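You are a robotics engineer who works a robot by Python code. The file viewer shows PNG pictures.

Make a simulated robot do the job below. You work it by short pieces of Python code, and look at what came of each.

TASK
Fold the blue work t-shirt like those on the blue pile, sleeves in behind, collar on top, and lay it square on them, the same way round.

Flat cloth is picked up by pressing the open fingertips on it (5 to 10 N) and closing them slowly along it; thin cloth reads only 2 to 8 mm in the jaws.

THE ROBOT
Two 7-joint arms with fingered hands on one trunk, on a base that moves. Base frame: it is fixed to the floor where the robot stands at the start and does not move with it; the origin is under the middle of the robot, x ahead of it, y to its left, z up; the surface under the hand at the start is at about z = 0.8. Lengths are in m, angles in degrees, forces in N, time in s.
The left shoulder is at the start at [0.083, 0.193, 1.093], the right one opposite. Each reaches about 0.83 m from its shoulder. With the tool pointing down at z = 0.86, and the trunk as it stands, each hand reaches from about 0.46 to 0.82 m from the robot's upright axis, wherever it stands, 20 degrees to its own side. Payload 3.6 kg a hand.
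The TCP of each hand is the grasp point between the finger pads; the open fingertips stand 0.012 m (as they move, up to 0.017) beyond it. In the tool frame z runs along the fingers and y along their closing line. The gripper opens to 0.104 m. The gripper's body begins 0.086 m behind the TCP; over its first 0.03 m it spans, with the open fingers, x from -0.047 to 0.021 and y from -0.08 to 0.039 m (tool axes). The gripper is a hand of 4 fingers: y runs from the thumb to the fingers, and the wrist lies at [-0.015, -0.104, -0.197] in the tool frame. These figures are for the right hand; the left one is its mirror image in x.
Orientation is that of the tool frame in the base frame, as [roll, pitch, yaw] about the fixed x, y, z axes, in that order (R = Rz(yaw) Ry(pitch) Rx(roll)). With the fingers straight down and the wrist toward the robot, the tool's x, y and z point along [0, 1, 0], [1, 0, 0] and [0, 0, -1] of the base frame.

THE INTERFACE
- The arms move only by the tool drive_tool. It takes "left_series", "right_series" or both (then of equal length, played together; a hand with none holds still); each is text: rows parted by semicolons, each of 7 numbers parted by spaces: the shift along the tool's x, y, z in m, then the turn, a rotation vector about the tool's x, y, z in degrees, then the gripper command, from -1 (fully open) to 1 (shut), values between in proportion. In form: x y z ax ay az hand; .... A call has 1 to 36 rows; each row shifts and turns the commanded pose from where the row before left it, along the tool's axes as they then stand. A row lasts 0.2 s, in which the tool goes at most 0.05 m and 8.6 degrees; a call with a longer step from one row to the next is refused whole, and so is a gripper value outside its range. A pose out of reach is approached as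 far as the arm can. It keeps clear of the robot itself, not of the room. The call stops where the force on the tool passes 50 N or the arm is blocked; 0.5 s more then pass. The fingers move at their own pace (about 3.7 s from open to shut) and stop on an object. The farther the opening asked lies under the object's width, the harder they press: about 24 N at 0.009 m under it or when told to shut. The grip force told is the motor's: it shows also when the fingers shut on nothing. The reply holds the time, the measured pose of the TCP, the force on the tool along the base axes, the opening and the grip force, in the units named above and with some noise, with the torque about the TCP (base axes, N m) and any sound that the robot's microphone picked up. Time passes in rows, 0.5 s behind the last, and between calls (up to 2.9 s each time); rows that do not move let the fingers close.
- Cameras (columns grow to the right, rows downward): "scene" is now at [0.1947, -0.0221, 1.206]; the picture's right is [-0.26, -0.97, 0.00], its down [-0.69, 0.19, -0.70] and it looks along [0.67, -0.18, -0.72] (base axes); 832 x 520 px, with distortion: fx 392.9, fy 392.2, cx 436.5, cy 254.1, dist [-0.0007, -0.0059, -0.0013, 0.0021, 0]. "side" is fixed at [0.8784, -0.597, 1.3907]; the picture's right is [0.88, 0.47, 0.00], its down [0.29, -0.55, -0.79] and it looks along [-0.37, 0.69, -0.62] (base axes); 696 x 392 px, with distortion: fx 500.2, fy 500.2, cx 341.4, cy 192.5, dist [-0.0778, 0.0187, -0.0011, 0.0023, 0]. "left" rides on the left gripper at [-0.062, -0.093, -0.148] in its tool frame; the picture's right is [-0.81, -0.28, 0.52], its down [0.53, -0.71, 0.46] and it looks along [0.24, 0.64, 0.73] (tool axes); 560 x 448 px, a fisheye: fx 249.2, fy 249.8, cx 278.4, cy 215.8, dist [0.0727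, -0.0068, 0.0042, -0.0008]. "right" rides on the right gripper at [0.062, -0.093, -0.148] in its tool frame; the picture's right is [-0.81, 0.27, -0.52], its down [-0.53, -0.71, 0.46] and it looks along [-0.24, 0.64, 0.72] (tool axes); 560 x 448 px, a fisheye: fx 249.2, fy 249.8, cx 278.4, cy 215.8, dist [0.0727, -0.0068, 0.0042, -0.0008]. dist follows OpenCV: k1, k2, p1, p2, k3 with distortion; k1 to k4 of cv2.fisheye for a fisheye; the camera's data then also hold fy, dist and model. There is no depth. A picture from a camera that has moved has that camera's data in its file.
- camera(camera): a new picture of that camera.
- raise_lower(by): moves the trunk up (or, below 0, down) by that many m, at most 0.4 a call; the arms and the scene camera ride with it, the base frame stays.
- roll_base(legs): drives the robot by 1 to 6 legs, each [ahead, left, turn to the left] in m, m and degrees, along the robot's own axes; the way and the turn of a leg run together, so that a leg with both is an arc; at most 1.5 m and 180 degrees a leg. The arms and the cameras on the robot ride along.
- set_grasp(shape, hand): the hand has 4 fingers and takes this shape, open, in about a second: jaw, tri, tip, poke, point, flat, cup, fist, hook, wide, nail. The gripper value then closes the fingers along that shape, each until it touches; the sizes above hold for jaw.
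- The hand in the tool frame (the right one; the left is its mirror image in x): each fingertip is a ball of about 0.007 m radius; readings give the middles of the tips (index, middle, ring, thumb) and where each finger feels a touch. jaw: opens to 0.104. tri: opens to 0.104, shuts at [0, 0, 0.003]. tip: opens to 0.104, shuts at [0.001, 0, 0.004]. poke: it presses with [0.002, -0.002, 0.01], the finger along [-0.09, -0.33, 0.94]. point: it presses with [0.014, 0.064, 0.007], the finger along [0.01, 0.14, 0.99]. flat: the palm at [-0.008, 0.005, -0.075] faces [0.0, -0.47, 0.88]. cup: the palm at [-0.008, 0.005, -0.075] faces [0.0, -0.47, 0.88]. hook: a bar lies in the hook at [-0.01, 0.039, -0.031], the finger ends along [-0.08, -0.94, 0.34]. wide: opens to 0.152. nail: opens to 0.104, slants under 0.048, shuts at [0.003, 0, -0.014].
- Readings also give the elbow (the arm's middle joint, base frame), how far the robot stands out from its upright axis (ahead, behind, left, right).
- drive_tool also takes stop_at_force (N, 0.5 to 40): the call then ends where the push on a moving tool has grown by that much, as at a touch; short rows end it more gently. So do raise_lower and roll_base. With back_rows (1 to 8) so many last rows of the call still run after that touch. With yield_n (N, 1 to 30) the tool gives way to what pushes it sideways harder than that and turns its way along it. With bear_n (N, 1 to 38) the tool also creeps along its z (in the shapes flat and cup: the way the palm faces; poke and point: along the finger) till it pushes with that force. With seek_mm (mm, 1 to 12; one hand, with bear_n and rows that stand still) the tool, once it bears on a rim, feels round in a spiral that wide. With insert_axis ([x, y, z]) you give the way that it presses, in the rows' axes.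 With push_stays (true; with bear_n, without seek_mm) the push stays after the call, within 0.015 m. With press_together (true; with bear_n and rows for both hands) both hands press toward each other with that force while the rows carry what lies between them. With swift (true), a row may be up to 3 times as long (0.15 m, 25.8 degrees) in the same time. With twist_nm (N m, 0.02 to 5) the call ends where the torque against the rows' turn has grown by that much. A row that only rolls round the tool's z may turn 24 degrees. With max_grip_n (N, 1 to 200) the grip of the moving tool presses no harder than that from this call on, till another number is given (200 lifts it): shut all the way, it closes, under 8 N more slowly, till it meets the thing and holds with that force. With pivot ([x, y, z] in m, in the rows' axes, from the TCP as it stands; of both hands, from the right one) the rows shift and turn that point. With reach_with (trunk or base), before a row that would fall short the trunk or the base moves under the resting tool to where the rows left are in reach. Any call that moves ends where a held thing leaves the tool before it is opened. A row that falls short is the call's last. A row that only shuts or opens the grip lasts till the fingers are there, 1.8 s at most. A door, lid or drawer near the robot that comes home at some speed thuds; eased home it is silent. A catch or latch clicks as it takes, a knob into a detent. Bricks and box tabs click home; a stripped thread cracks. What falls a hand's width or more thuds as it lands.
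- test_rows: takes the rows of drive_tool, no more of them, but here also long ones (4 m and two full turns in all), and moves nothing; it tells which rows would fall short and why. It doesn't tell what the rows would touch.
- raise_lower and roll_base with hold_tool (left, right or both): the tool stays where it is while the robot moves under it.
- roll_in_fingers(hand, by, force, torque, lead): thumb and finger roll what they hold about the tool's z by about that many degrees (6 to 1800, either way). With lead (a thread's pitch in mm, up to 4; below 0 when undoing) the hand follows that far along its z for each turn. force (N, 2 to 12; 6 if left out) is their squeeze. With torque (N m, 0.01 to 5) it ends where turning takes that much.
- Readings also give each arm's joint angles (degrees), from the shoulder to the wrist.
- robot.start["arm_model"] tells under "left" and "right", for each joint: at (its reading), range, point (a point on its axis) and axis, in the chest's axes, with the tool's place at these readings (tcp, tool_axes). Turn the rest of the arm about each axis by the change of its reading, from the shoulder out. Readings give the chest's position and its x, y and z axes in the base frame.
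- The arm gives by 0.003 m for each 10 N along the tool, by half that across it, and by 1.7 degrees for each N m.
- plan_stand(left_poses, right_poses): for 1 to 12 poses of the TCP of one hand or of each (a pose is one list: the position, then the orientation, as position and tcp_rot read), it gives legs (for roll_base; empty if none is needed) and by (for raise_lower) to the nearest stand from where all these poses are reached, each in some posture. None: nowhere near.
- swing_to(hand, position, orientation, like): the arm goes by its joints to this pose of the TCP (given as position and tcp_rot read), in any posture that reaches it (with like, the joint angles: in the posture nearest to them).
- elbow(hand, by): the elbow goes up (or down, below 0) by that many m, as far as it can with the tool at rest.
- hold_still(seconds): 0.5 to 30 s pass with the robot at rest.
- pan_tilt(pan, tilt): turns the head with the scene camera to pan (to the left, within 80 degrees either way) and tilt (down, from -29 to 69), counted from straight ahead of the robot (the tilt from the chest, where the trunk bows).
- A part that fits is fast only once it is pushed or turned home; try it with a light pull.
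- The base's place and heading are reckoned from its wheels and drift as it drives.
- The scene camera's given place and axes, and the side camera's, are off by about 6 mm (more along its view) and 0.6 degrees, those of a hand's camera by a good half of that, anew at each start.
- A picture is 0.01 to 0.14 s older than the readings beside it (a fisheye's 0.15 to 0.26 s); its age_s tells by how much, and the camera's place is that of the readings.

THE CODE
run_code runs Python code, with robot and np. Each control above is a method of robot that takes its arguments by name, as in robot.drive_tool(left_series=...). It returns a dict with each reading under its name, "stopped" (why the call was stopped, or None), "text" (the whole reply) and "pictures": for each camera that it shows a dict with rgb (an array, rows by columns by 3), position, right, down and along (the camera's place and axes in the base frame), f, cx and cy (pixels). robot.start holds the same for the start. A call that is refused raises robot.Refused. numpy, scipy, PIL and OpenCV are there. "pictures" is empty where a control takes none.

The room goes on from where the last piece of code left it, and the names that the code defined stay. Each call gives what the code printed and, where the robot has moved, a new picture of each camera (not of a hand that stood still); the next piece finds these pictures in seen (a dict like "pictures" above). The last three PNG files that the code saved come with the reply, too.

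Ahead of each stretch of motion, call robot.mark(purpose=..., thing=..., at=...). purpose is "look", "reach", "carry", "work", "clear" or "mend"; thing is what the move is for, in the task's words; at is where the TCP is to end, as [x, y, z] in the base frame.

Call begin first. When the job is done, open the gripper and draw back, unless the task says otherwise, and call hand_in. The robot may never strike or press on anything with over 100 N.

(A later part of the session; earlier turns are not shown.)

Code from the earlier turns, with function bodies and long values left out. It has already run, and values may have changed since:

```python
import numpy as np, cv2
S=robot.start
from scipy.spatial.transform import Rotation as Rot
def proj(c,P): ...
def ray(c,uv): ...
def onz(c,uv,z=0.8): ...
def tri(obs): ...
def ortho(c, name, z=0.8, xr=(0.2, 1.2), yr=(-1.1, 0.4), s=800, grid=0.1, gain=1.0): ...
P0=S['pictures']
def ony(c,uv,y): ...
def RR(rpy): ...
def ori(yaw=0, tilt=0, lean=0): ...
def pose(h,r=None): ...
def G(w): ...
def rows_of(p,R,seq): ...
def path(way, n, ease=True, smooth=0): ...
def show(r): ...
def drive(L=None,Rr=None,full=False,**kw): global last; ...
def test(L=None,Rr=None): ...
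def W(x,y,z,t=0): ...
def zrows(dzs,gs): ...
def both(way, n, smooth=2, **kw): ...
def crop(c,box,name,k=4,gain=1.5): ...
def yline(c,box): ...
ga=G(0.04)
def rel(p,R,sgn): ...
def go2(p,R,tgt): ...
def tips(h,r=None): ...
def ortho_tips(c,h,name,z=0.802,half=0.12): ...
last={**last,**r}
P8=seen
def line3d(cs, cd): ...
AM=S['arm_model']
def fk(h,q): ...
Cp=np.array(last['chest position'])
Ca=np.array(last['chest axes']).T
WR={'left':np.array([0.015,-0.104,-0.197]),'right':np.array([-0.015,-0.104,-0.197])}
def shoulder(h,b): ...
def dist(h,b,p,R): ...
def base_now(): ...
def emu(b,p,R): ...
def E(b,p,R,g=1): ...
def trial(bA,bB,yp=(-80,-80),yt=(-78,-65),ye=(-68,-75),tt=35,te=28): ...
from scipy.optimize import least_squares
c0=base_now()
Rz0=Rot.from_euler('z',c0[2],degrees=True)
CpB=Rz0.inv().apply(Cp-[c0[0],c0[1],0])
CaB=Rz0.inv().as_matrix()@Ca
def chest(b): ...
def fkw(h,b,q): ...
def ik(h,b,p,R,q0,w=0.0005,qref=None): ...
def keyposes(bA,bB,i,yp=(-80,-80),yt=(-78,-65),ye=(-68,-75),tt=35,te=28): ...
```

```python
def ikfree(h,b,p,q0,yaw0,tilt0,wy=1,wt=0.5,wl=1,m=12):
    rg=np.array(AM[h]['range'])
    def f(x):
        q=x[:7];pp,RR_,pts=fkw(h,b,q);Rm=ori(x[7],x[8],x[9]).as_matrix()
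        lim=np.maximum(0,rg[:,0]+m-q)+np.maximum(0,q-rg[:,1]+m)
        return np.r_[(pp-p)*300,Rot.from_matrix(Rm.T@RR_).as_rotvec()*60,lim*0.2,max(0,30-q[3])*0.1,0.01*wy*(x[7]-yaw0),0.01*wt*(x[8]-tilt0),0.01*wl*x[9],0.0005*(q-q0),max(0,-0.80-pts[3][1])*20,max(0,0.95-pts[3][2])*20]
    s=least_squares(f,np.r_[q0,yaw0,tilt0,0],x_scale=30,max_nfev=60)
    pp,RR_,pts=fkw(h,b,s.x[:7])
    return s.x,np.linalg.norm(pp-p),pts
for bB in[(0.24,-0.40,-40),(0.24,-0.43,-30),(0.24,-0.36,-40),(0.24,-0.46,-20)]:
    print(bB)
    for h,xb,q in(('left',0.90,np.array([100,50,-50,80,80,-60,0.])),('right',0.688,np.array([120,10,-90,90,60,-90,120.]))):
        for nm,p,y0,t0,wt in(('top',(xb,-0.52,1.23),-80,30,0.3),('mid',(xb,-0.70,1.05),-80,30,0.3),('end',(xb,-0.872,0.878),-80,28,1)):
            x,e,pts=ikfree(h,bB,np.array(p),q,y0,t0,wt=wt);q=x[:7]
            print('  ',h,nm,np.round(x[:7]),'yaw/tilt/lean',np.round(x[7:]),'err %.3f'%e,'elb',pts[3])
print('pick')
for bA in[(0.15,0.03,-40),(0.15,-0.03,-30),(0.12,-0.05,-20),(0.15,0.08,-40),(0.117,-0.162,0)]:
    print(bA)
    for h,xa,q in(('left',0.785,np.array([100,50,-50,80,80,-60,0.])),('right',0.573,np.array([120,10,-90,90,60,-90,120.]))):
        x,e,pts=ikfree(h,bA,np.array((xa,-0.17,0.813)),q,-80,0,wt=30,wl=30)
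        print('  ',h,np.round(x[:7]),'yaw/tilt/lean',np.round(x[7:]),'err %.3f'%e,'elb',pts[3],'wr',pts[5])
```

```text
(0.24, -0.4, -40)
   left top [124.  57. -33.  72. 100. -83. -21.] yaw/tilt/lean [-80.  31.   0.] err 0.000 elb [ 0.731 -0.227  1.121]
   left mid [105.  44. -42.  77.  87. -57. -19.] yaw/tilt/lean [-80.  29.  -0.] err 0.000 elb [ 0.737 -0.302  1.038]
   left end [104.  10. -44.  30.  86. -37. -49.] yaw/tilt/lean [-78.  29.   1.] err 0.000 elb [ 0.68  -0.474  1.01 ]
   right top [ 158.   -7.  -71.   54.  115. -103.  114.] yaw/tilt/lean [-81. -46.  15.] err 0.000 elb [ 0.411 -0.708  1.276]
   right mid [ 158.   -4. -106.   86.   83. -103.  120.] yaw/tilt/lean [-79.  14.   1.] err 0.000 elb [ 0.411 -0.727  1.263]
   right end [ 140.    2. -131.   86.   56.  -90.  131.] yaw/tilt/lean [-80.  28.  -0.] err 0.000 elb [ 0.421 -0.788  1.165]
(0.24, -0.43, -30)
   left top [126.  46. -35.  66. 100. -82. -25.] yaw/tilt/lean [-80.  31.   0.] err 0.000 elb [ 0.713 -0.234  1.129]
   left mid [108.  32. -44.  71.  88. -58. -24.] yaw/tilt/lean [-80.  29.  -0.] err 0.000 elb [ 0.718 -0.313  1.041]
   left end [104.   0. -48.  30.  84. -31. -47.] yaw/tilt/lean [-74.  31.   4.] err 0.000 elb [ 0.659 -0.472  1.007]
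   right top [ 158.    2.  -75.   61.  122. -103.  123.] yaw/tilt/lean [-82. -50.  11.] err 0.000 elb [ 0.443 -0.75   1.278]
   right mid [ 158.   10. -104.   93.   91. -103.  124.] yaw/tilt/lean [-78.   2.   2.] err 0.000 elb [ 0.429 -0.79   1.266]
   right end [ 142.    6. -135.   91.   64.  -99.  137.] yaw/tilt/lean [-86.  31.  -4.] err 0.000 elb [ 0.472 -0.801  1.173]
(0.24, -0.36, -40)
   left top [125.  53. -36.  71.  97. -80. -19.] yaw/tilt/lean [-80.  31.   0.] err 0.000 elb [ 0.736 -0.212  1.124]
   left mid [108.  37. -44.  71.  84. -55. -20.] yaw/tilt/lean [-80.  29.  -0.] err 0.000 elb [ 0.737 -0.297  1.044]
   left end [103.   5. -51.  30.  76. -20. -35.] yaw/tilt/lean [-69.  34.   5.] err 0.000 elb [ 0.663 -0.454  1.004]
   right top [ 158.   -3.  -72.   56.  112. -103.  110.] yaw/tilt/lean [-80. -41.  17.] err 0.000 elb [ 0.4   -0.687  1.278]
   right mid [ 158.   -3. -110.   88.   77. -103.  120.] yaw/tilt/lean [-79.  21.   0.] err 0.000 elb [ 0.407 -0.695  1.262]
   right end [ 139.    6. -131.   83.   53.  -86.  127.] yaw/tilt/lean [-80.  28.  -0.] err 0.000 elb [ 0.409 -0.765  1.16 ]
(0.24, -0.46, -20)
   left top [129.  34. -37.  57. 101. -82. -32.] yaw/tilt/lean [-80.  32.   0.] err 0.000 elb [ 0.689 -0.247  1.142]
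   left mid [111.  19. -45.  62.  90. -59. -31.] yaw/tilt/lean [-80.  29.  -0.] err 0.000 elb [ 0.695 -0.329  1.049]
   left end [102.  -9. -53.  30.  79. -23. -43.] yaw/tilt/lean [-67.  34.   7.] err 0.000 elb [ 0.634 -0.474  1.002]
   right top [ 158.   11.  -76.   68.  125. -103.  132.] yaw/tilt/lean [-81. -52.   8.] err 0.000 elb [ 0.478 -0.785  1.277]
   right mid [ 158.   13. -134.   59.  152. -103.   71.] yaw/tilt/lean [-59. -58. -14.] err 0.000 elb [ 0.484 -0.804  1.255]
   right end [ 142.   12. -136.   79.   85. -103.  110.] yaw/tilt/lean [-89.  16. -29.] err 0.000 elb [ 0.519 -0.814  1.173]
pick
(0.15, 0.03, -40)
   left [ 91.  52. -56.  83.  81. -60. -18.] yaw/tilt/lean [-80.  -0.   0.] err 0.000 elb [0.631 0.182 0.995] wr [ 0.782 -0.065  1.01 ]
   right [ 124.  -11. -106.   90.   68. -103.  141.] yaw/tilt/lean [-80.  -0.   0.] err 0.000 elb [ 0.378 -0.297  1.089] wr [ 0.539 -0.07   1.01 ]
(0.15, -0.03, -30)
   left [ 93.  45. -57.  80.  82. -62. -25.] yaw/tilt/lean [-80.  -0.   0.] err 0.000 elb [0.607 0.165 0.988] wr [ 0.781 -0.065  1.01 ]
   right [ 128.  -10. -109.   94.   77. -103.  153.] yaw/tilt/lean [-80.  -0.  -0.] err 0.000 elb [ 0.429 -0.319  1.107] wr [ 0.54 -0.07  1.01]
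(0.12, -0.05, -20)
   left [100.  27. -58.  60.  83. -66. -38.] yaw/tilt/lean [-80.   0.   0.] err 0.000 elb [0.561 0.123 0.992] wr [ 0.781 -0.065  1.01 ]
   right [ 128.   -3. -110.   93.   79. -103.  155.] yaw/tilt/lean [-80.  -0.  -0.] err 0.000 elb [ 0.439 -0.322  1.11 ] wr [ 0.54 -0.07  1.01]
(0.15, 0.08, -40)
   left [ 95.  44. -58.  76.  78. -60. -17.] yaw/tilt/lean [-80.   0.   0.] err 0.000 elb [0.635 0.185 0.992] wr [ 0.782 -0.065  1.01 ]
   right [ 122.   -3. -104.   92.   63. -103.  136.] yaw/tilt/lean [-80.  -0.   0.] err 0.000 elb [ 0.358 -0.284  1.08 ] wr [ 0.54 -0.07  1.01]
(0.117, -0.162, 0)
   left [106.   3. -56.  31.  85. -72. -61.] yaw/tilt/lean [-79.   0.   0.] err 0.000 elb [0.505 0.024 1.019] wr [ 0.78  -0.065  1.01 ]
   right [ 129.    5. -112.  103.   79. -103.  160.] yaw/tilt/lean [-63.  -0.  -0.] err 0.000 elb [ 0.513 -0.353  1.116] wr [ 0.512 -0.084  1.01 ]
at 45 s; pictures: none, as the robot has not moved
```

```python
def trial2(bA,bB,via,Rs,Ls=None,verbose=True):
    Ls=Ls or [(-80,0,0),(-80,10,0),(-80,20,0),(-76,28,0),(-72,32,3),(-68,33,5)]
    out=[]
    for i,(xa,xb,os_) in enumerate(((0.785,0.90,Ls),(0.573,0.688,Rs))):
        s=[(np.array(p),R,1) for p,R in via[i]]
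        s+=[E(bA,(xa,-0.17,0.90),ori(*os_[0])),E(bA,(xa,-0.17,0.813),ori(*os_[0])),E(bA,(xa,-0.15,1.0),ori(*os_[1])),
           E(bB,(xb,-0.52,1.23),ori(*os_[2])),E(bB,(xb,-0.63,1.12),ori(*os_[3])),E(bB,(xb,-0.75,1.0),ori(*os_[4])),E(bB,(xb,-0.872,0.878),ori(*os_[5]))]
        out.append(s)
    t=robot.test_rows(left_series=rows_of(*pose('left'),out[0]),right_series=rows_of(*pose('right'),out[1]))
    print([l[:170] for l in t['text'].split('\n') if 'fingertips' not in l])
bA=(0.15,0.08,-40);bB=(0.24,-0.37,-40)
Rs=[(-70,0,0),(-60,0,8),(-45,-5,15),(-55,10,10),(-65,22,5),(-72,28,0)]
vl=[((0.78,0.135,0.90),ori()),((0.76,0.12,0.92),ori(-15)),((0.75,0.1,0.92),ori(-30))]
for v in ([((0.78,-0.46,0.90),ori()),((0.55,-0.42,0.90),ori(0,10)),((0.53,-0.25,0.90),ori(0,10))],
          [((0.78,-0.46,0.90),ori()),((0.58,-0.44,0.88),ori(0,20)),((0.56,-0.3,0.88),ori(-10,20))],
          [((0.78,-0.46,0.90),ori()),((0.58,-0.44,0.88),ori(-20,15)),((0.54,-0.3,0.88),ori(-30,10))],
          [((0.78,-0.46,0.90),ori()),((0.50,-0.44,0.95),ori(0,0)),((0.48,-0.25,0.95),ori(0,0))],
          [((0.78,-0.46,0.90),ori()),((0.64,-0.36,0.90),ori(-10,15)),((0.58,-0.22,0.90),ori(-20,10))]):
    trial2(bA,bB,[vl,v],Rs)
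q=np.array([120,10,-90,90,60,-90,120.])
for (b,p),o in zip([(bA,(0.573,-0.17,0.813)),(bA,(0.573,-0.15,1.0)),(bB,(0.688,-0.52,1.23)),(bB,(0.688,-0.63,1.12)),(bB,(0.688,-0.75,1.0)),(bB,(0.688,-0.872,0.878))],Rs):
    q,e,a=ik('right',b,np.array(p),ori(*o),q);pts=fkw('right',b,q)[2];print('  ',np.round(q),'err %.3f %.1f'%(e,a),'elbow',pts[3],'wrist',pts[5])
```

```text
['right hand would fall short: row 2, 3, 4, 5, 6, 7, 8, 9, 10 (row 2: joint 4 at its end (1 is at the shoulder); short by 0.015 m and 1.0 degrees; another posture of the ar']
['right hand would fall short: row 3, 4, 5, 6, 7, 8, 9, 10 (row 3: joint 4 at its end (1 is at the shoulder); short by 0.139 m and 10.0 degrees; another posture of the arm ']
['right hand would fall short: row 3, 4, 5, 6, 7, 8, 9, 10 (row 3: joint 4 at its end (1 is at the shoulder); short by 0.147 m and 11.0 degrees; another posture of the arm ']
['right hand would fall short: row 2, 3, 4, 5, 6, 7, 8, 9, 10 (row 2: joint 4 at its end (1 is at the shoulder); short by 0.02 m and 0.0 degrees; another posture of the arm']
['right hand would fall short: row 3, 4, 5, 6, 7, 8, 9, 10 (row 3: joint 2 at its end (1 is at the shoulder); short by 0.024 m and 2.0 degrees; another posture of the arm r']
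   [ 119.    0. -101.   97.   55. -102.  127.] err 0.000 0.0 elbow [ 0.347 -0.3    1.065] wrist [ 0.523 -0.077  1.01 ]
   [ 135.    6.  -82.  106.   67. -107.  117.] err 0.000 0.0 elbow [ 0.324 -0.319  1.16 ] wrist [ 0.484 -0.081  1.193]
   [ 155.   -7.  -61.   71.   81. -107.   88.] err 0.000 0.0 elbow [ 0.413 -0.686  1.269] wrist [ 0.579 -0.506  1.425]
   [ 145.    7.  -76.   98.   65. -107.  102.] err 0.000 0.0 elbow [ 0.396 -0.761  1.218] wrist [ 0.572 -0.544  1.291]
   [ 136.   15.  -95.  104.   46. -105.  111.] err 0.000 0.0 elbow [ 0.379 -0.803  1.16 ] wrist [ 0.591 -0.607  1.142]
   [ 125.   18. -110.   91.   30.  -94.  113.] err 0.000 0.0 elbow [ 0.37  -0.82   1.096] wrist [ 0.617 -0.701  1.003]
at 45 s; pictures: scene, side
```

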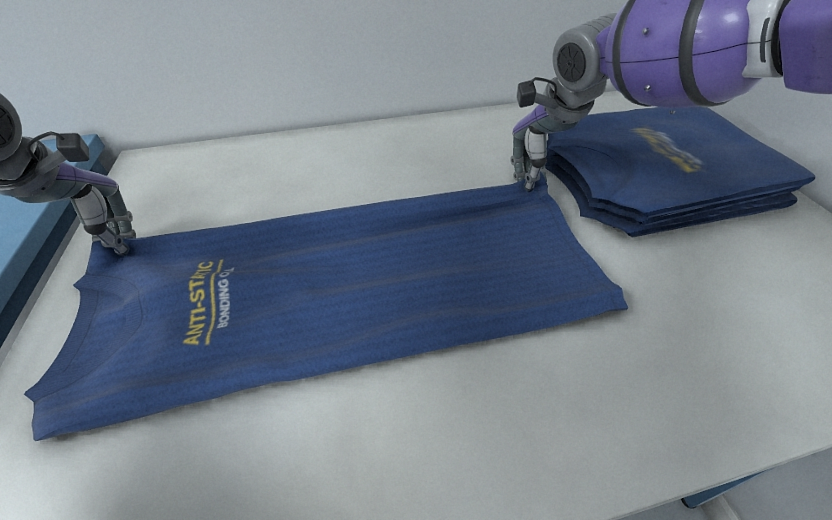

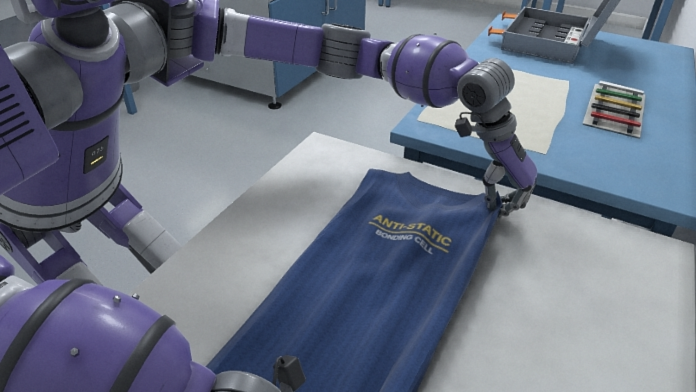

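```python
robot.mark(purpose="clear",thing="blue work t-shirt, let go of the far fold",at=[0.79,0.13,0.97])
pl,Rl=pose('left');pr,Rr_=pose('right')
gp=G(0.066)
def rel2(p,R,sgn,endp,endR):
    s=[(p+[0.004,0,-0.001],R,1),(p+[0.008,0,-0.002],R,1)]
    p=s[-1][0]
    s+=[(p+[0.001*i,sgn*0.002*min(i+1,2),0.0005*i],R,ga) for i in range(7)]
    q=s[-1][0]
    return s+path([(q,R,ga),(q+[0.002,0,0.04],ori(0,-10),G(0.05)),(endp,endR,gp)],11,smooth=2)
L=rel2(pl,Rl,-1,(0.77,0.13,0.96),ori(-20));Q=rel2(pr,Rr_,1,(0.72,-0.43,0.98),ori(0))
t=test(L,Q)
if 'every row is in reach' in t['text']: r=drive(L,Q)
```

```text
every row is in reach
left fingertips at the last pose, as now bent (base frame): [[0.783, 0.123, 0.956], [0.783, 0.138, 0.957], [0.785, 0.155, 0.959], [0.769, 0.13, 0.96]]
right fingertips at the last pose, as now bent (base frame): [[0.732, -0.422, 0.976], [0.731, -0.441, 0.976], [0.726, -0.457, 0.98], [0.716, -0.427, 0.979]]
t 49.6 stopped: None base [0.1173, -0.1621, 0.3] chest [0.1843, -0.1603, 1.1033]
left [0.7706, 0.1303, 0.9597] [-180.0, 0.1, 70.1] F [0.0, 0.1, 0.0] w 0.0646 gf 0.0 elb [0.415, 0.258, 1.063] q [111.3, 50.4, -58.0, 77.7, 75.5, -73.4, 2.6]
right [0.7199, -0.4297, 0.9799] [-179.8, 0.3, 89.7] F [0.7, -0.2, -0.2] w 0.0646 gf 0.1 elb [0.367, -0.579, 1.234] q [-10.1, 130.0, 40.1, 99.6, 89.4, -47.8, 47.4]
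at 50 s; pictures: scene, right, left, side
```

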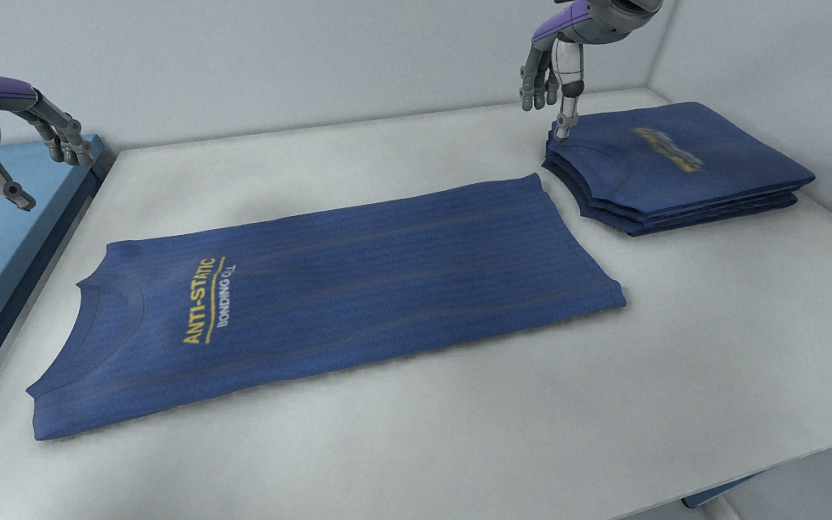

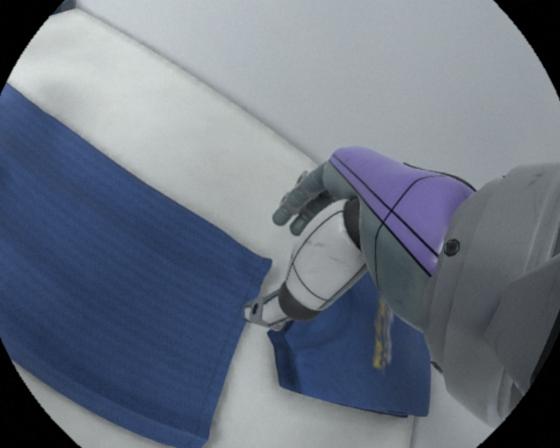

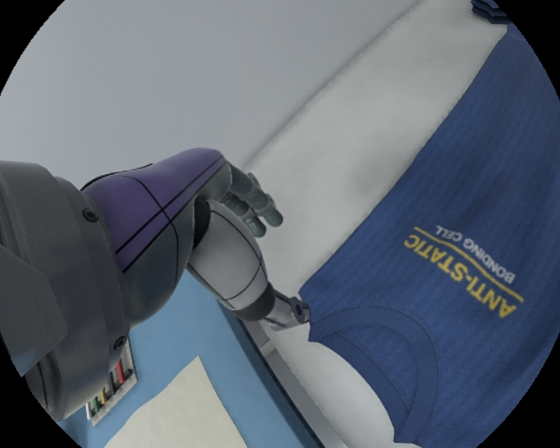

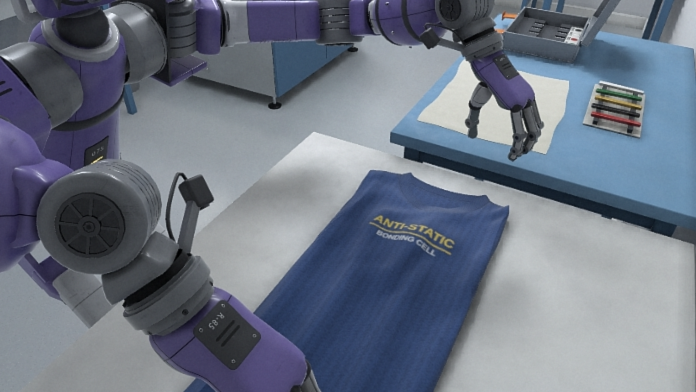

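```python
P9=seen
ortho(P9['scene'],'o1.png',z=0.812,xr=(0.45,0.95),yr=(-0.6,0.3),s=1400,grid=0.05,gain=1.5)
ortho(P9['side'],'o2.png',z=0.812,xr=(0.45,0.95),yr=(-0.6,0.3),s=1400,grid=0.05,gain=1.6)
for nm,obs in [('collar far',[('scene',(76,284)),('left',(308,340)),('side',(485,195))]),('shoulder far',[('scene',(107,244)),('left',(299,291)),('side',(509,206))]),('collar near',[('scene',(26,390)),('side',(409,172))]),('sh near',[('scene',(35,440)),('side',(370,170))]),('hem far',[('scene',(537,173)),('right',(272,260))]),('hem near',[('scene',(626,305)),('right',(203,447))]),('pile near fold',[('scene',(815,177)),('right',(428,415))]),('pile near sh',[('scene',(645,213)),('right',(280,385))])]:
    print(nm,tri([(P9[k],uv) for k,uv in obs]))
print('table right edge',onz(P9['right'],[(410,447),(415,420)],0.80))
# joint-straight swing, for a feel of where the elbow and tool go
bA=(0.14,0.07,-42)
qa=np.array(last['right_joint angles']);qb,e,a=ik('right',bA,np.array((0.573,-0.17,0.95)),ori(-70),np.array([122,0,-101,97,58,-102,127.]));print(qb,e,a)
for s in np.linspace(0,1,9):
    p,R,pts=fkw('right',bA,qa+(qb-qa)*s);print(round(s,2),p,pts[3],R[:,2])
```

```text
collar far (array([0.77 , 0.204, 0.793]), [np.float64(4.8), np.float64(1.6), np.float64(1.8)])
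shoulder far (array([0.821, 0.166, 0.813]), [np.float64(5.8), np.float64(2.5), np.float64(2.1)])
collar near (array([0.611, 0.205, 0.793]), [np.float64(3.9), np.float64(1.8)])
sh near (array([0.543, 0.164, 0.802]), [np.float64(5.3), np.float64(2.2)])
hem far (array([ 0.813, -0.487,  0.826]), [np.float64(1.3), np.float64(1.5)])
hem near (array([ 0.547, -0.496,  0.796]), [np.float64(0.6), np.float64(0.5)])
pile near fold (array([ 0.655, -0.88 ,  0.855]), [np.float64(1.6), np.float64(1.0)])
pile near sh (array([ 0.645, -0.55 ,  0.856]), [np.float64(11.3), np.float64(11.5)])
table right edge [[ 0.588 -0.923  0.8  ]
 [ 0.646 -0.93   0.8  ]]
[ 132.817   -3.639  -89.496   93.167   68.111 -109.526  119.374] 1.0407532459230512e-07 1.9516678596570288e-05
0.0 [ 0.406 -0.533  0.981] [ 0.044 -0.406  1.234] [-0.004 -0.001 -1.   ]
0.12 [ 0.269 -0.613  0.985] [-0.054 -0.392  1.203] [ 0.115  0.08  -0.99 ]
0.25 [ 0.195 -0.619  0.926] [-0.108 -0.38   1.128] [ 0.3    0.23  -0.926]
0.38 [ 0.219 -0.578  0.851] [-0.102 -0.382  1.04 ] [ 0.456  0.411 -0.79 ]
0.5 [ 0.319 -0.505  0.811] [-0.038 -0.394  0.972] [ 0.484  0.596 -0.641]
0.62 [ 0.435 -0.406  0.824] [ 0.066 -0.407  0.95 ] [ 0.361  0.728 -0.583]
0.75 [ 0.518 -0.3    0.867] [ 0.179 -0.402  0.983] [ 0.157  0.715 -0.681]
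0.88 [ 0.558 -0.214  0.91 ] [ 0.274 -0.366  1.057] [ 0.001  0.473 -0.881]
1.0 [ 0.573 -0.17   0.95 ] [ 0.334 -0.296  1.146] [-0. -0. -1.]
at 50 s; pictures: o1.png, o2.png
```

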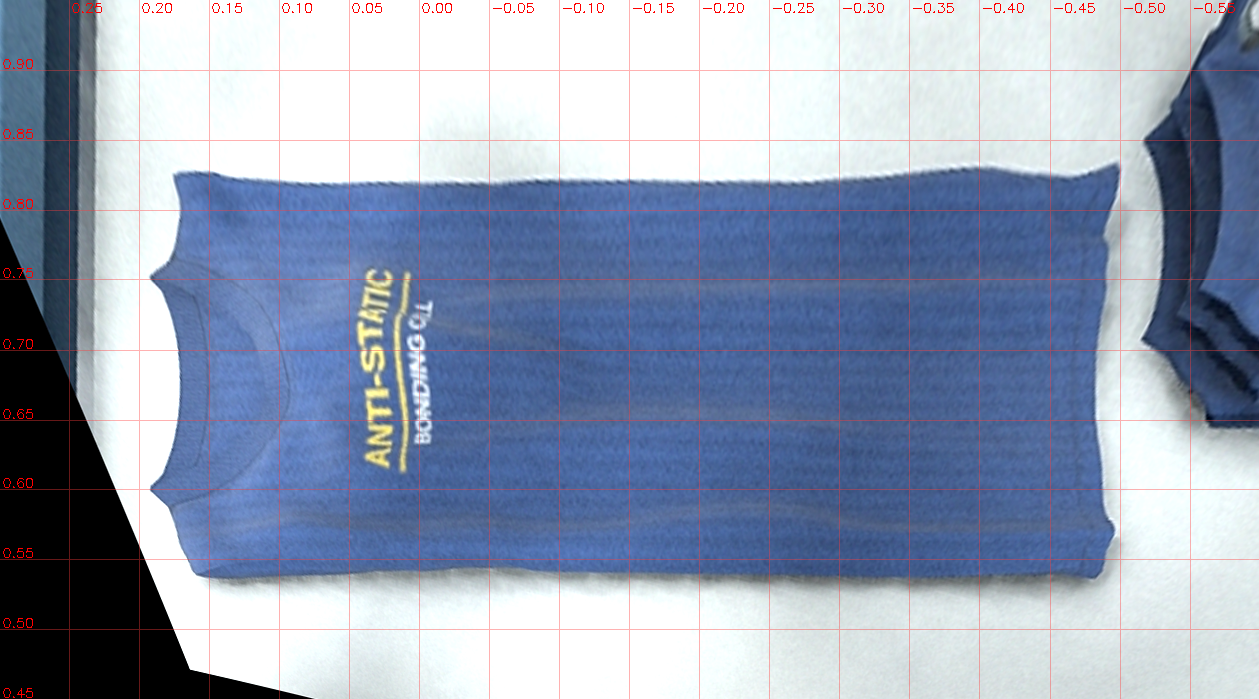

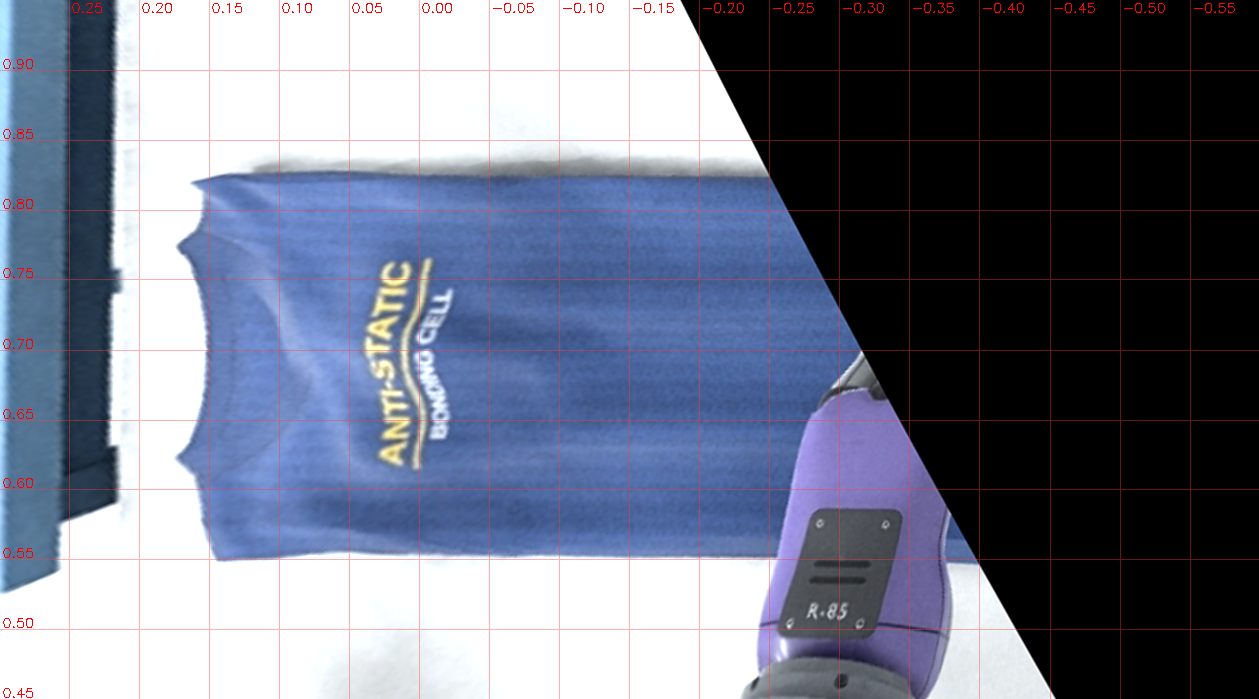

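```python
def leg_to(b):
    c=base_now();d=Rot.from_euler('z',-c[2],degrees=True).apply([b[0]-c[0],b[1]-c[1],0])[:2];th=np.radians(b[2]-c[2])
    if abs(th)<1e-4: return [float(d[0]),float(d[1]),0.0]
    V=np.array([[np.sin(th),-(1-np.cos(th))],[1-np.cos(th),np.sin(th)]])/th
    u=np.linalg.solve(V,d);return [float(u[0]),float(u[1]),float(np.degrees(th))]
lg=leg_to(bA);print(lg)
robot.mark(purpose="reach",thing="blue work t-shirt, cross fold line",at=[0.79,-0.17,0.96])
r=robot.roll_base(legs=[lg]);last={**last,**r};print(r['text'])
```

```text
[-0.06281295706262707, 0.2301722738616032, -42.3]
time_s: 52.3
left_position: [0.8167, -0.1603, 0.9602]
left_tcp_rot: [-179.9, 0.1, 27.8]
left_ft_force: [0.0, 0.0, 0.2]
left_moment: [0.01, 0.0, -0.01]
left_grip_width: 0.0648
left_grasp_force: 0.1
left_shape: jaw
left_fingertips: [[-0.0063, 0.0399, 0.0044], [0.0114, 0.0404, 0.004], [0.0285, 0.0405, 0.0006], [-0.0007, -0.0413, 0.0036]]
left_joint angles: [111.3, 50.5, -58.0, 77.7, 75.6, -73.5, 2.5]
left_elbow: [0.64, 0.173, 1.063]
right_position: [0.4023, -0.5406, 0.9794]
right_tcp_rot: [-179.9, 0.2, 47.5]
right_ft_force: [0.2, -0.5, -0.1]
right_moment: [0.07, 0.01, 0.03]
right_grip_width: 0.0646
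right_grasp_force: 0.1
right_shape: jaw
right_fingertips: [[0.0065, 0.0394, 0.0031], [-0.0112, 0.0398, 0.0036], [-0.0284, 0.0397, 0.0002], [0.0001, -0.0409, 0.0037]]
right_joint angles: [-10.1, 129.9, 40.1, 99.8, 89.2, -47.7, 47.5]
right_elbow: [0.04, -0.413, 1.234]
trunk travel left (down, up): [-0.323, 0.213]
robot x, y, heading: [0.1372, 0.0634, -42.1]
stands out: [0.73, 0.28, 0.49, 0.5]
chest position: [0.1875, 0.0187, 1.1033]
chest axes: [[0.6229, -0.5605, -0.5458], [0.6691, 0.7432, 0.0004], [0.4054, -0.3655, 0.8379]]
head pan, tilt: [-15.2, 45.8]
at 52 s; pictures: scene, right, left, side
```

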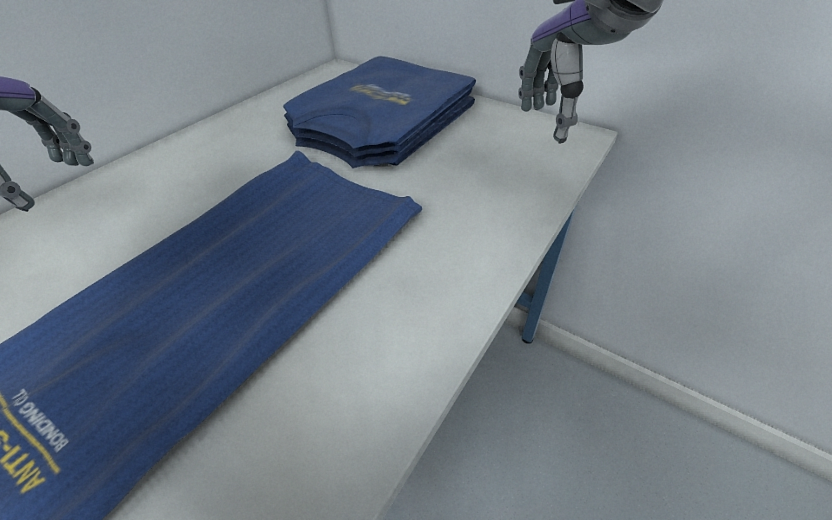

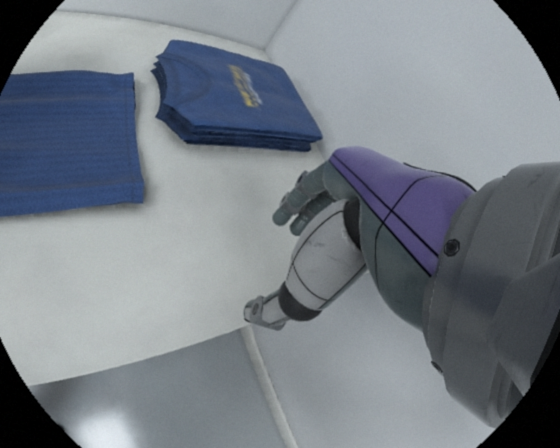

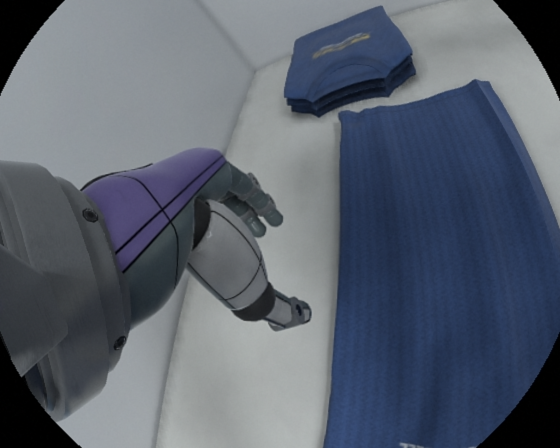

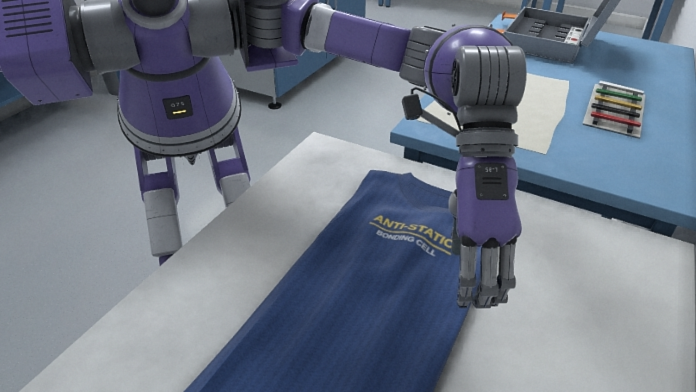

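```python
P10=seen
ortho(P10['scene'],'o1.png',z=0.812,xr=(0.3,1.15),yr=(-1.0,0.25),s=1100,grid=0.05,gain=1.4)
ortho(P10['left'],'o2.png',z=0.812,xr=(0.3,1.15),yr=(-1.0,0.25),s=1100,grid=0.05,gain=1.4)
crop(P10['scene'],(260,30,640,360),'a.png',3,1.6)
for nm,obs in [('pile near fold',[('scene',(475,79)),('right',(322,137)),('left',(382,6))]),('pile far sh',[('scene',(283,105)),('left',(284,95)),('right',(172,40))]),('pile near sh',[('scene',(395,143)),('left',(413,53)),('right',(193,125))]),('pile far fold',[('scene',(381,56)),('left',(295,40)),('right',(280,66))]),('hem far',[('scene',(298,151)),('left',(339,113)),('right',(133,73))]),('hem near',[('scene',(422,208)),('left',(488,82)),('right',(144,201))])]:
    print(nm,tri([(P10[k],uv) for k,uv in obs]))
print('table corners',onz(P10['scene'],[(618,131),(335,59)],0.80),'baseboard',onz(P10['scene'],[(560,347),(831,467)],0.0),'foot',onz(P10['scene'],[(527,342)],0))
```

```text
pile near fold (array([ 0.67 , -0.863,  0.857]), [np.float64(0.6), np.float64(1.9), np.float64(1.7)])
pile far sh (array([ 0.928, -0.554,  0.858]), [np.float64(2.7), np.float64(1.2), np.float64(1.4)])
pile near sh (array([ 0.661, -0.563,  0.853]), [np.float64(1.8), np.float64(1.1), np.float64(2.3)])
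pile far fold (array([ 0.933, -0.858,  0.859]), [np.float64(1.3), np.float64(1.1), np.float64(1.7)])
hem far (array([ 0.819, -0.477,  0.829]), [np.float64(1.2), np.float64(0.7), np.float64(1.4)])
hem near (array([ 0.552, -0.482,  0.813]), [np.float64(1.8), np.float64(0.9), np.float64(1.9)])
table corners [[ 0.36  -0.917  0.8  ]
 [ 1.134 -0.901  0.8  ]] baseboard [[ 0.299 -0.922  0.   ]
 [-0.481 -0.964  0.   ]] foot [[ 0.404 -0.879  0.   ]]
at 52 s; pictures: o1.png, o2.png, a.png
```

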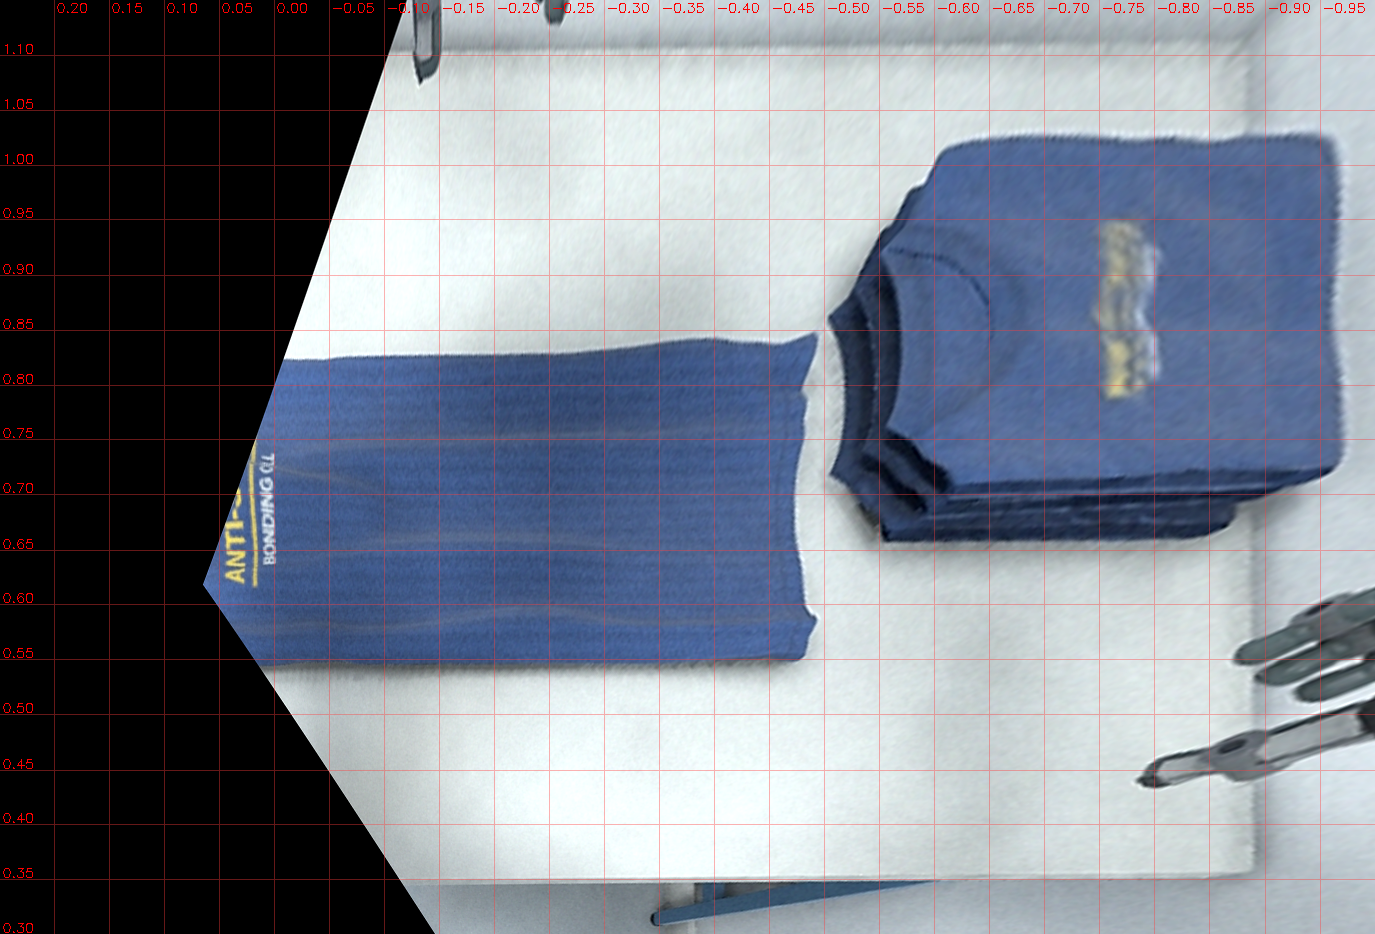

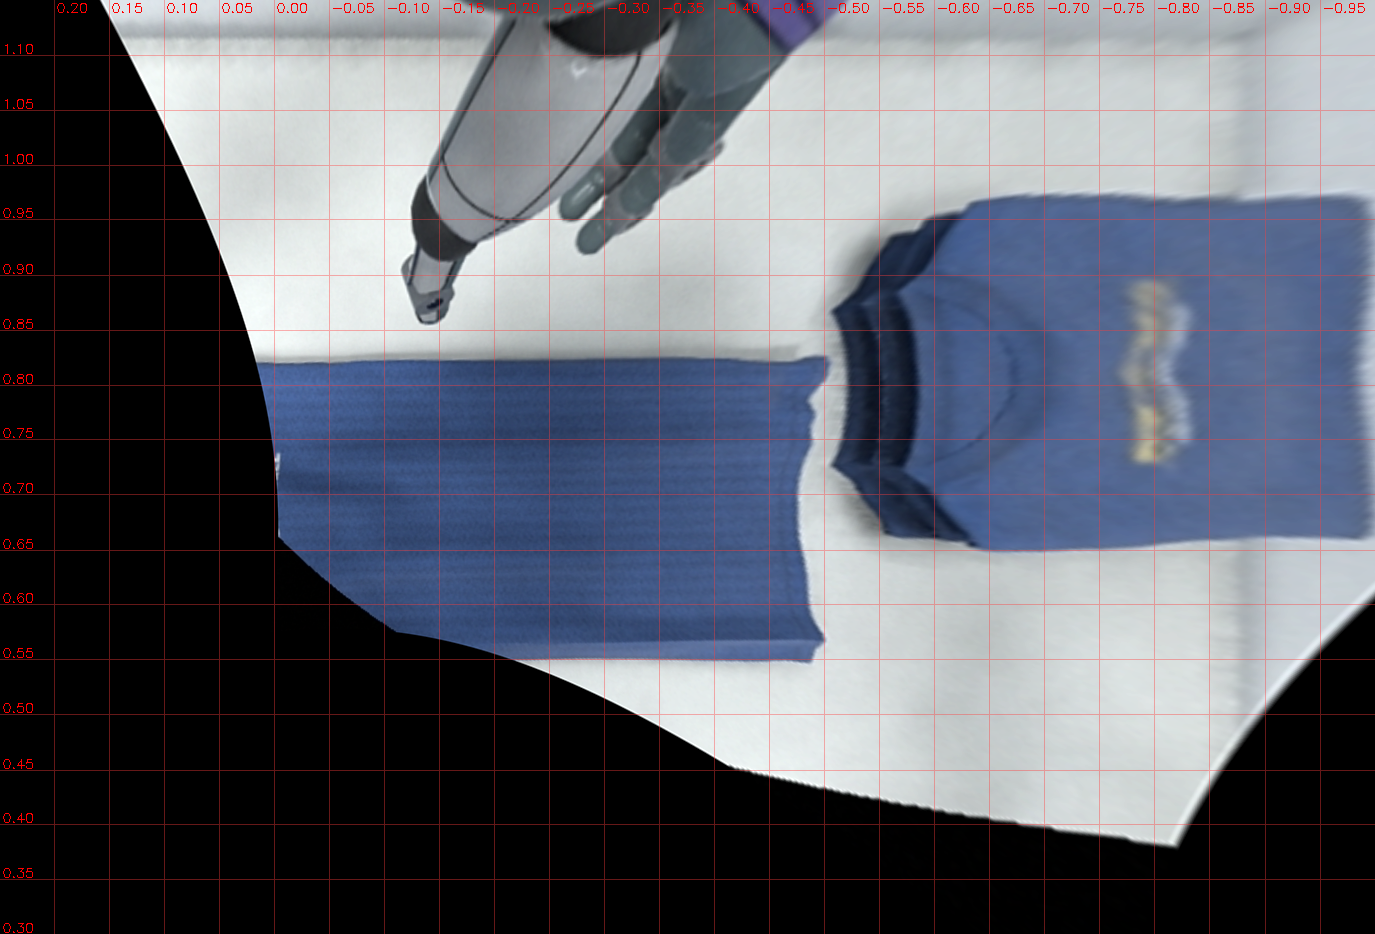

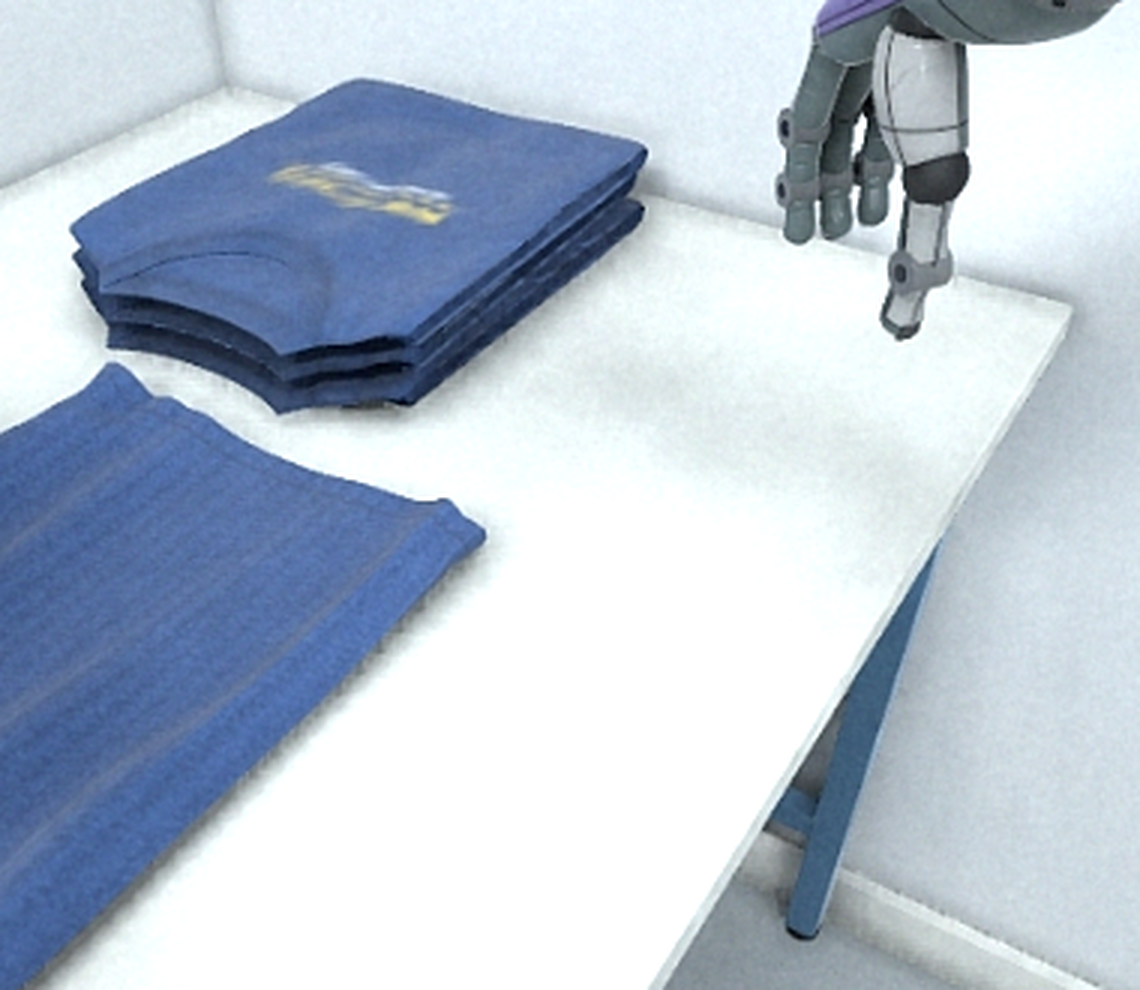

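```python
bA=tuple(base_now())
tgt=np.array((0.578,-0.163,0.95));Rt=ori(-70)
qb,e,a=ik('right',bA,tgt,Rt,np.array([135,-3,-95,95,70,-105,125.]));print(qb,e,a)
robot.mark(purpose="reach",thing="blue work t-shirt, cross fold line",at=[0.578,-0.163,0.82])
try:
    r=robot.swing_to(hand='right',position=tgt.tolist(),orientation=Rt.as_euler('xyz',degrees=True).tolist(),like=qb.tolist());last={**last,**r};print(r['text'])
except robot.Refused as ex: print('refused',ex)
```

```text
[ 136.59    -6.691  -92.96    90.308   72.245 -105.83   120.79 ] 6.336584550517691e-08 1.1289442984447738e-05
time_s: 57.5
left_position: [0.817, -0.1598, 0.9602]
left_tcp_rot: [-179.9, 0.1, 27.8]
left_ft_force: [0.3, 0.1, 0.2]
left_moment: [0.0, 0.03, -0.03]
left_grip_width: 0.0648
left_grasp_force: 0.1
left_shape: jaw
left_fingertips: [[-0.0063, 0.0399, 0.0044], [0.0114, 0.0404, 0.004], [0.0285, 0.0405, 0.0006], [-0.0007, -0.0413, 0.0036]]
left_joint angles: [111.5, 50.5, -58.0, 77.7, 75.6, -73.7, 2.6]
left_elbow: [0.641, 0.1729, 1.062]
right_position: [0.5782, -0.1628, 0.95]
right_tcp_rot: [179.9, 0.2, 20.0]
right_ft_force: [0.1, -0.5, -0.1]
right_moment: [0.06, 0.01, 0.01]
right_grip_width: 0.0646
right_grasp_force: 0.1
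right_shape: jaw
right_fingertips: [[0.0065, 0.0394, 0.0031], [-0.0112, 0.0398, 0.0036], [-0.0284, 0.0397, 0.0002], [0.0001, -0.0409, 0.0037]]
right_joint angles: [134.6, -6.7, -90.7, 90.1, 69.9, -108.4, 119.9]
right_elbow: [0.339, -0.287, 1.152]
trunk travel left (down, up): [-0.323, 0.213]
robot x, y, heading: [0.1374, 0.0637, -42.1]
stands out: [0.73, 0.28, 0.49, 0.26]
chest position: [0.1881, 0.0193, 1.102]
chest axes: [[0.622, -0.5604, -0.5468], [0.6693, 0.743, 0.0], [0.4063, -0.366, 0.8373]]
head pan, tilt: [-15.1, 45.8]
at 58 s; pictures: scene, right, side
```

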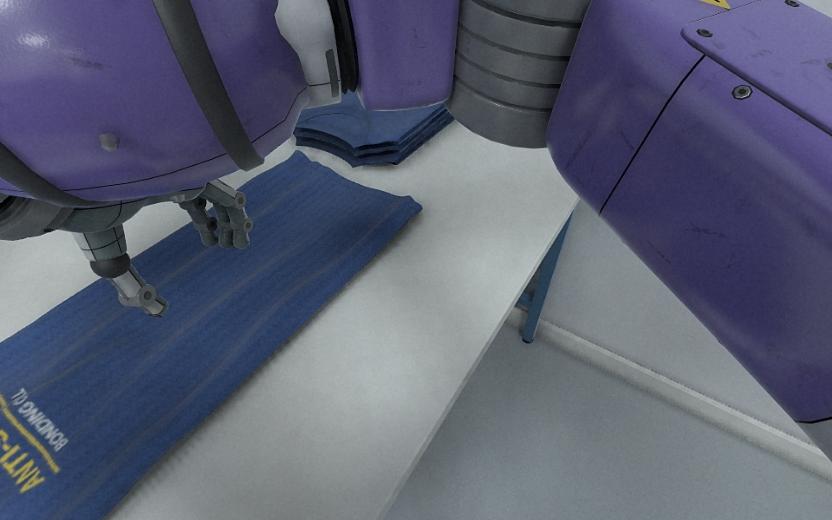

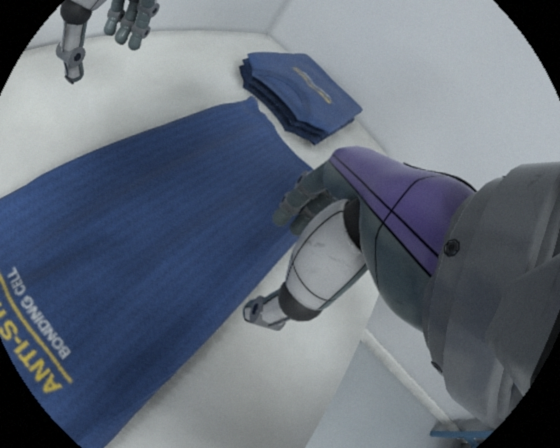

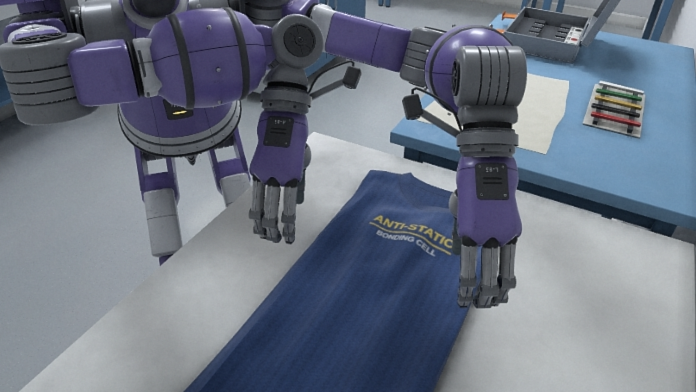

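```python
def trial3(bB,Ls,Rs,xs=((0.79,0.905),(0.578,0.693)),ys=(-0.51,-0.62,-0.74,-0.86),zs=(1.225,1.115,0.995,0.885)):
    out=[]
    for (xa,xb),os_ in zip(xs,(Ls,Rs)):
        top=E(bB,(xb,ys[0],zs[0]),ori(*os_[2]))
        s=[(np.array((xa,-0.163,0.813)),ori(*os_[0]),1),(np.array(((xa+top[0][0])/2,(-0.163+top[0][1])/2,1.02)),ori(*os_[1]),1),top]
        s+=[E(bB,(xb,ys[k],zs[k]),ori(*os_[k+2])) for k in(1,2,3)]
        s+=[E(bB,(xb-0.01,ys[3]+0.02,0.96),ori(*os_[5]))]
        out.append(s)
    t=robot.test_rows(left_series=rows_of(*pose('left'),out[0]),right_series=rows_of(*pose('right'),out[1]))
    print(bB,[l[:200] for l in t['text'].split('\n') if 'fingertips' not in l], out[0][2][0],out[1][2][0])
Ls=[(-80,0,0),(-80,10,0),(-80,20,0),(-76,28,0),(-72,32,3),(-68,33,5)]
for Rs in ([(-72,0,0),(-60,-5,8),(-45,-10,15),(-55,5,10),(-65,20,5),(-72,28,0)],
           [(-72,0,0),(-62,-10,5),(-55,-22,10),(-60,0,8),(-66,18,3),(-72,28,0)],
           [(-72,0,0),(-55,0,10),(-35,0,15),(-45,10,10),(-58,20,5),(-68,28,0)]):
    for bB in((0.245,-0.35,-42),(0.245,-0.32,-42),(0.23,-0.35,-42)):
        trial3(bB,Ls,Rs)
```

```text
(0.245, -0.35, -42) ["right hand would fall short: row 3 (row 3: the arm would meet the robot's body; short by 0.048 m and 5.0 degrees; another posture of the arm reaches the last pose; with reach_with the robot looks for "] [ 0.797 -0.097  1.225] [ 0.585 -0.097  1.225]
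(0.245, -0.32, -42) ['left hand would fall short: row 6 (row 6: the arm is stretched; short by 0.005 m and 0.0 degrees; another posture of the arm reaches the last pose; with reach_with the robot looks for a place from whi'] [ 0.797 -0.127  1.225] [ 0.585 -0.127  1.225]
(0.23, -0.35, -42) ['every row is in reach'] [ 0.812 -0.097  1.225] [ 0.6   -0.097  1.225]
(0.245, -0.35, -42) ["right hand would fall short: row 3 (row 3: the arm would meet the robot's body; short by 0.011 m and 1.0 degrees; another posture of the arm reaches the last pose; with reach_with the robot looks for "] [ 0.797 -0.097  1.225] [ 0.585 -0.097  1.225]
(0.245, -0.32, -42) ['left hand would fall short: row 6 (row 6: the arm is stretched; short by 0.005 m and 0.0 degrees; another posture of the arm reaches the last pose; with reach_with the robot looks for a place from whi'] [ 0.797 -0.127  1.225] [ 0.585 -0.127  1.225]
(0.23, -0.35, -42) ["right hand would fall short: row 3 (row 3: the arm would meet the robot's body; short by 0.021 m and 2.0 degrees; another posture of the arm reaches the last pose; with reach_with the robot looks for "] [ 0.812 -0.097  1.225] [ 0.6   -0.097  1.225]
(0.245, -0.35, -42) ["right hand would fall short: row 3, 4 (row 3: the arm would meet the robot's body; short by 0.073 m and 7.0 degrees; another posture of the arm reaches the last pose; with reach_with the robot looks f"] [ 0.797 -0.097  1.225] [ 0.585 -0.097  1.225]
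(0.245, -0.32, -42) ['left hand would fall short: row 6 (row 6: the arm is stretched; short by 0.005 m and 0.0 degrees; another posture of the arm reaches the last pose; with reach_with the robot looks for a place from whi', "right hand would fall short: row 3 (row 3: the arm would meet the robot's body; short by 0.072 m and 7.0 degrees; another posture of the arm reaches the last pose; with reach_with the robot looks for "] [ 0.797 -0.127  1.225] [ 0.585 -0.127  1.225]
(0.23, -0.35, -42) ["right hand would fall short: row 3 (row 3: the arm would meet the robot's body; short by 0.062 m and 6.0 degrees; another posture of the arm reaches the last pose; with reach_with the robot looks for "] [ 0.812 -0.097  1.225] [ 0.6   -0.097  1.225]
at 58 s; pictures: scene, side
```

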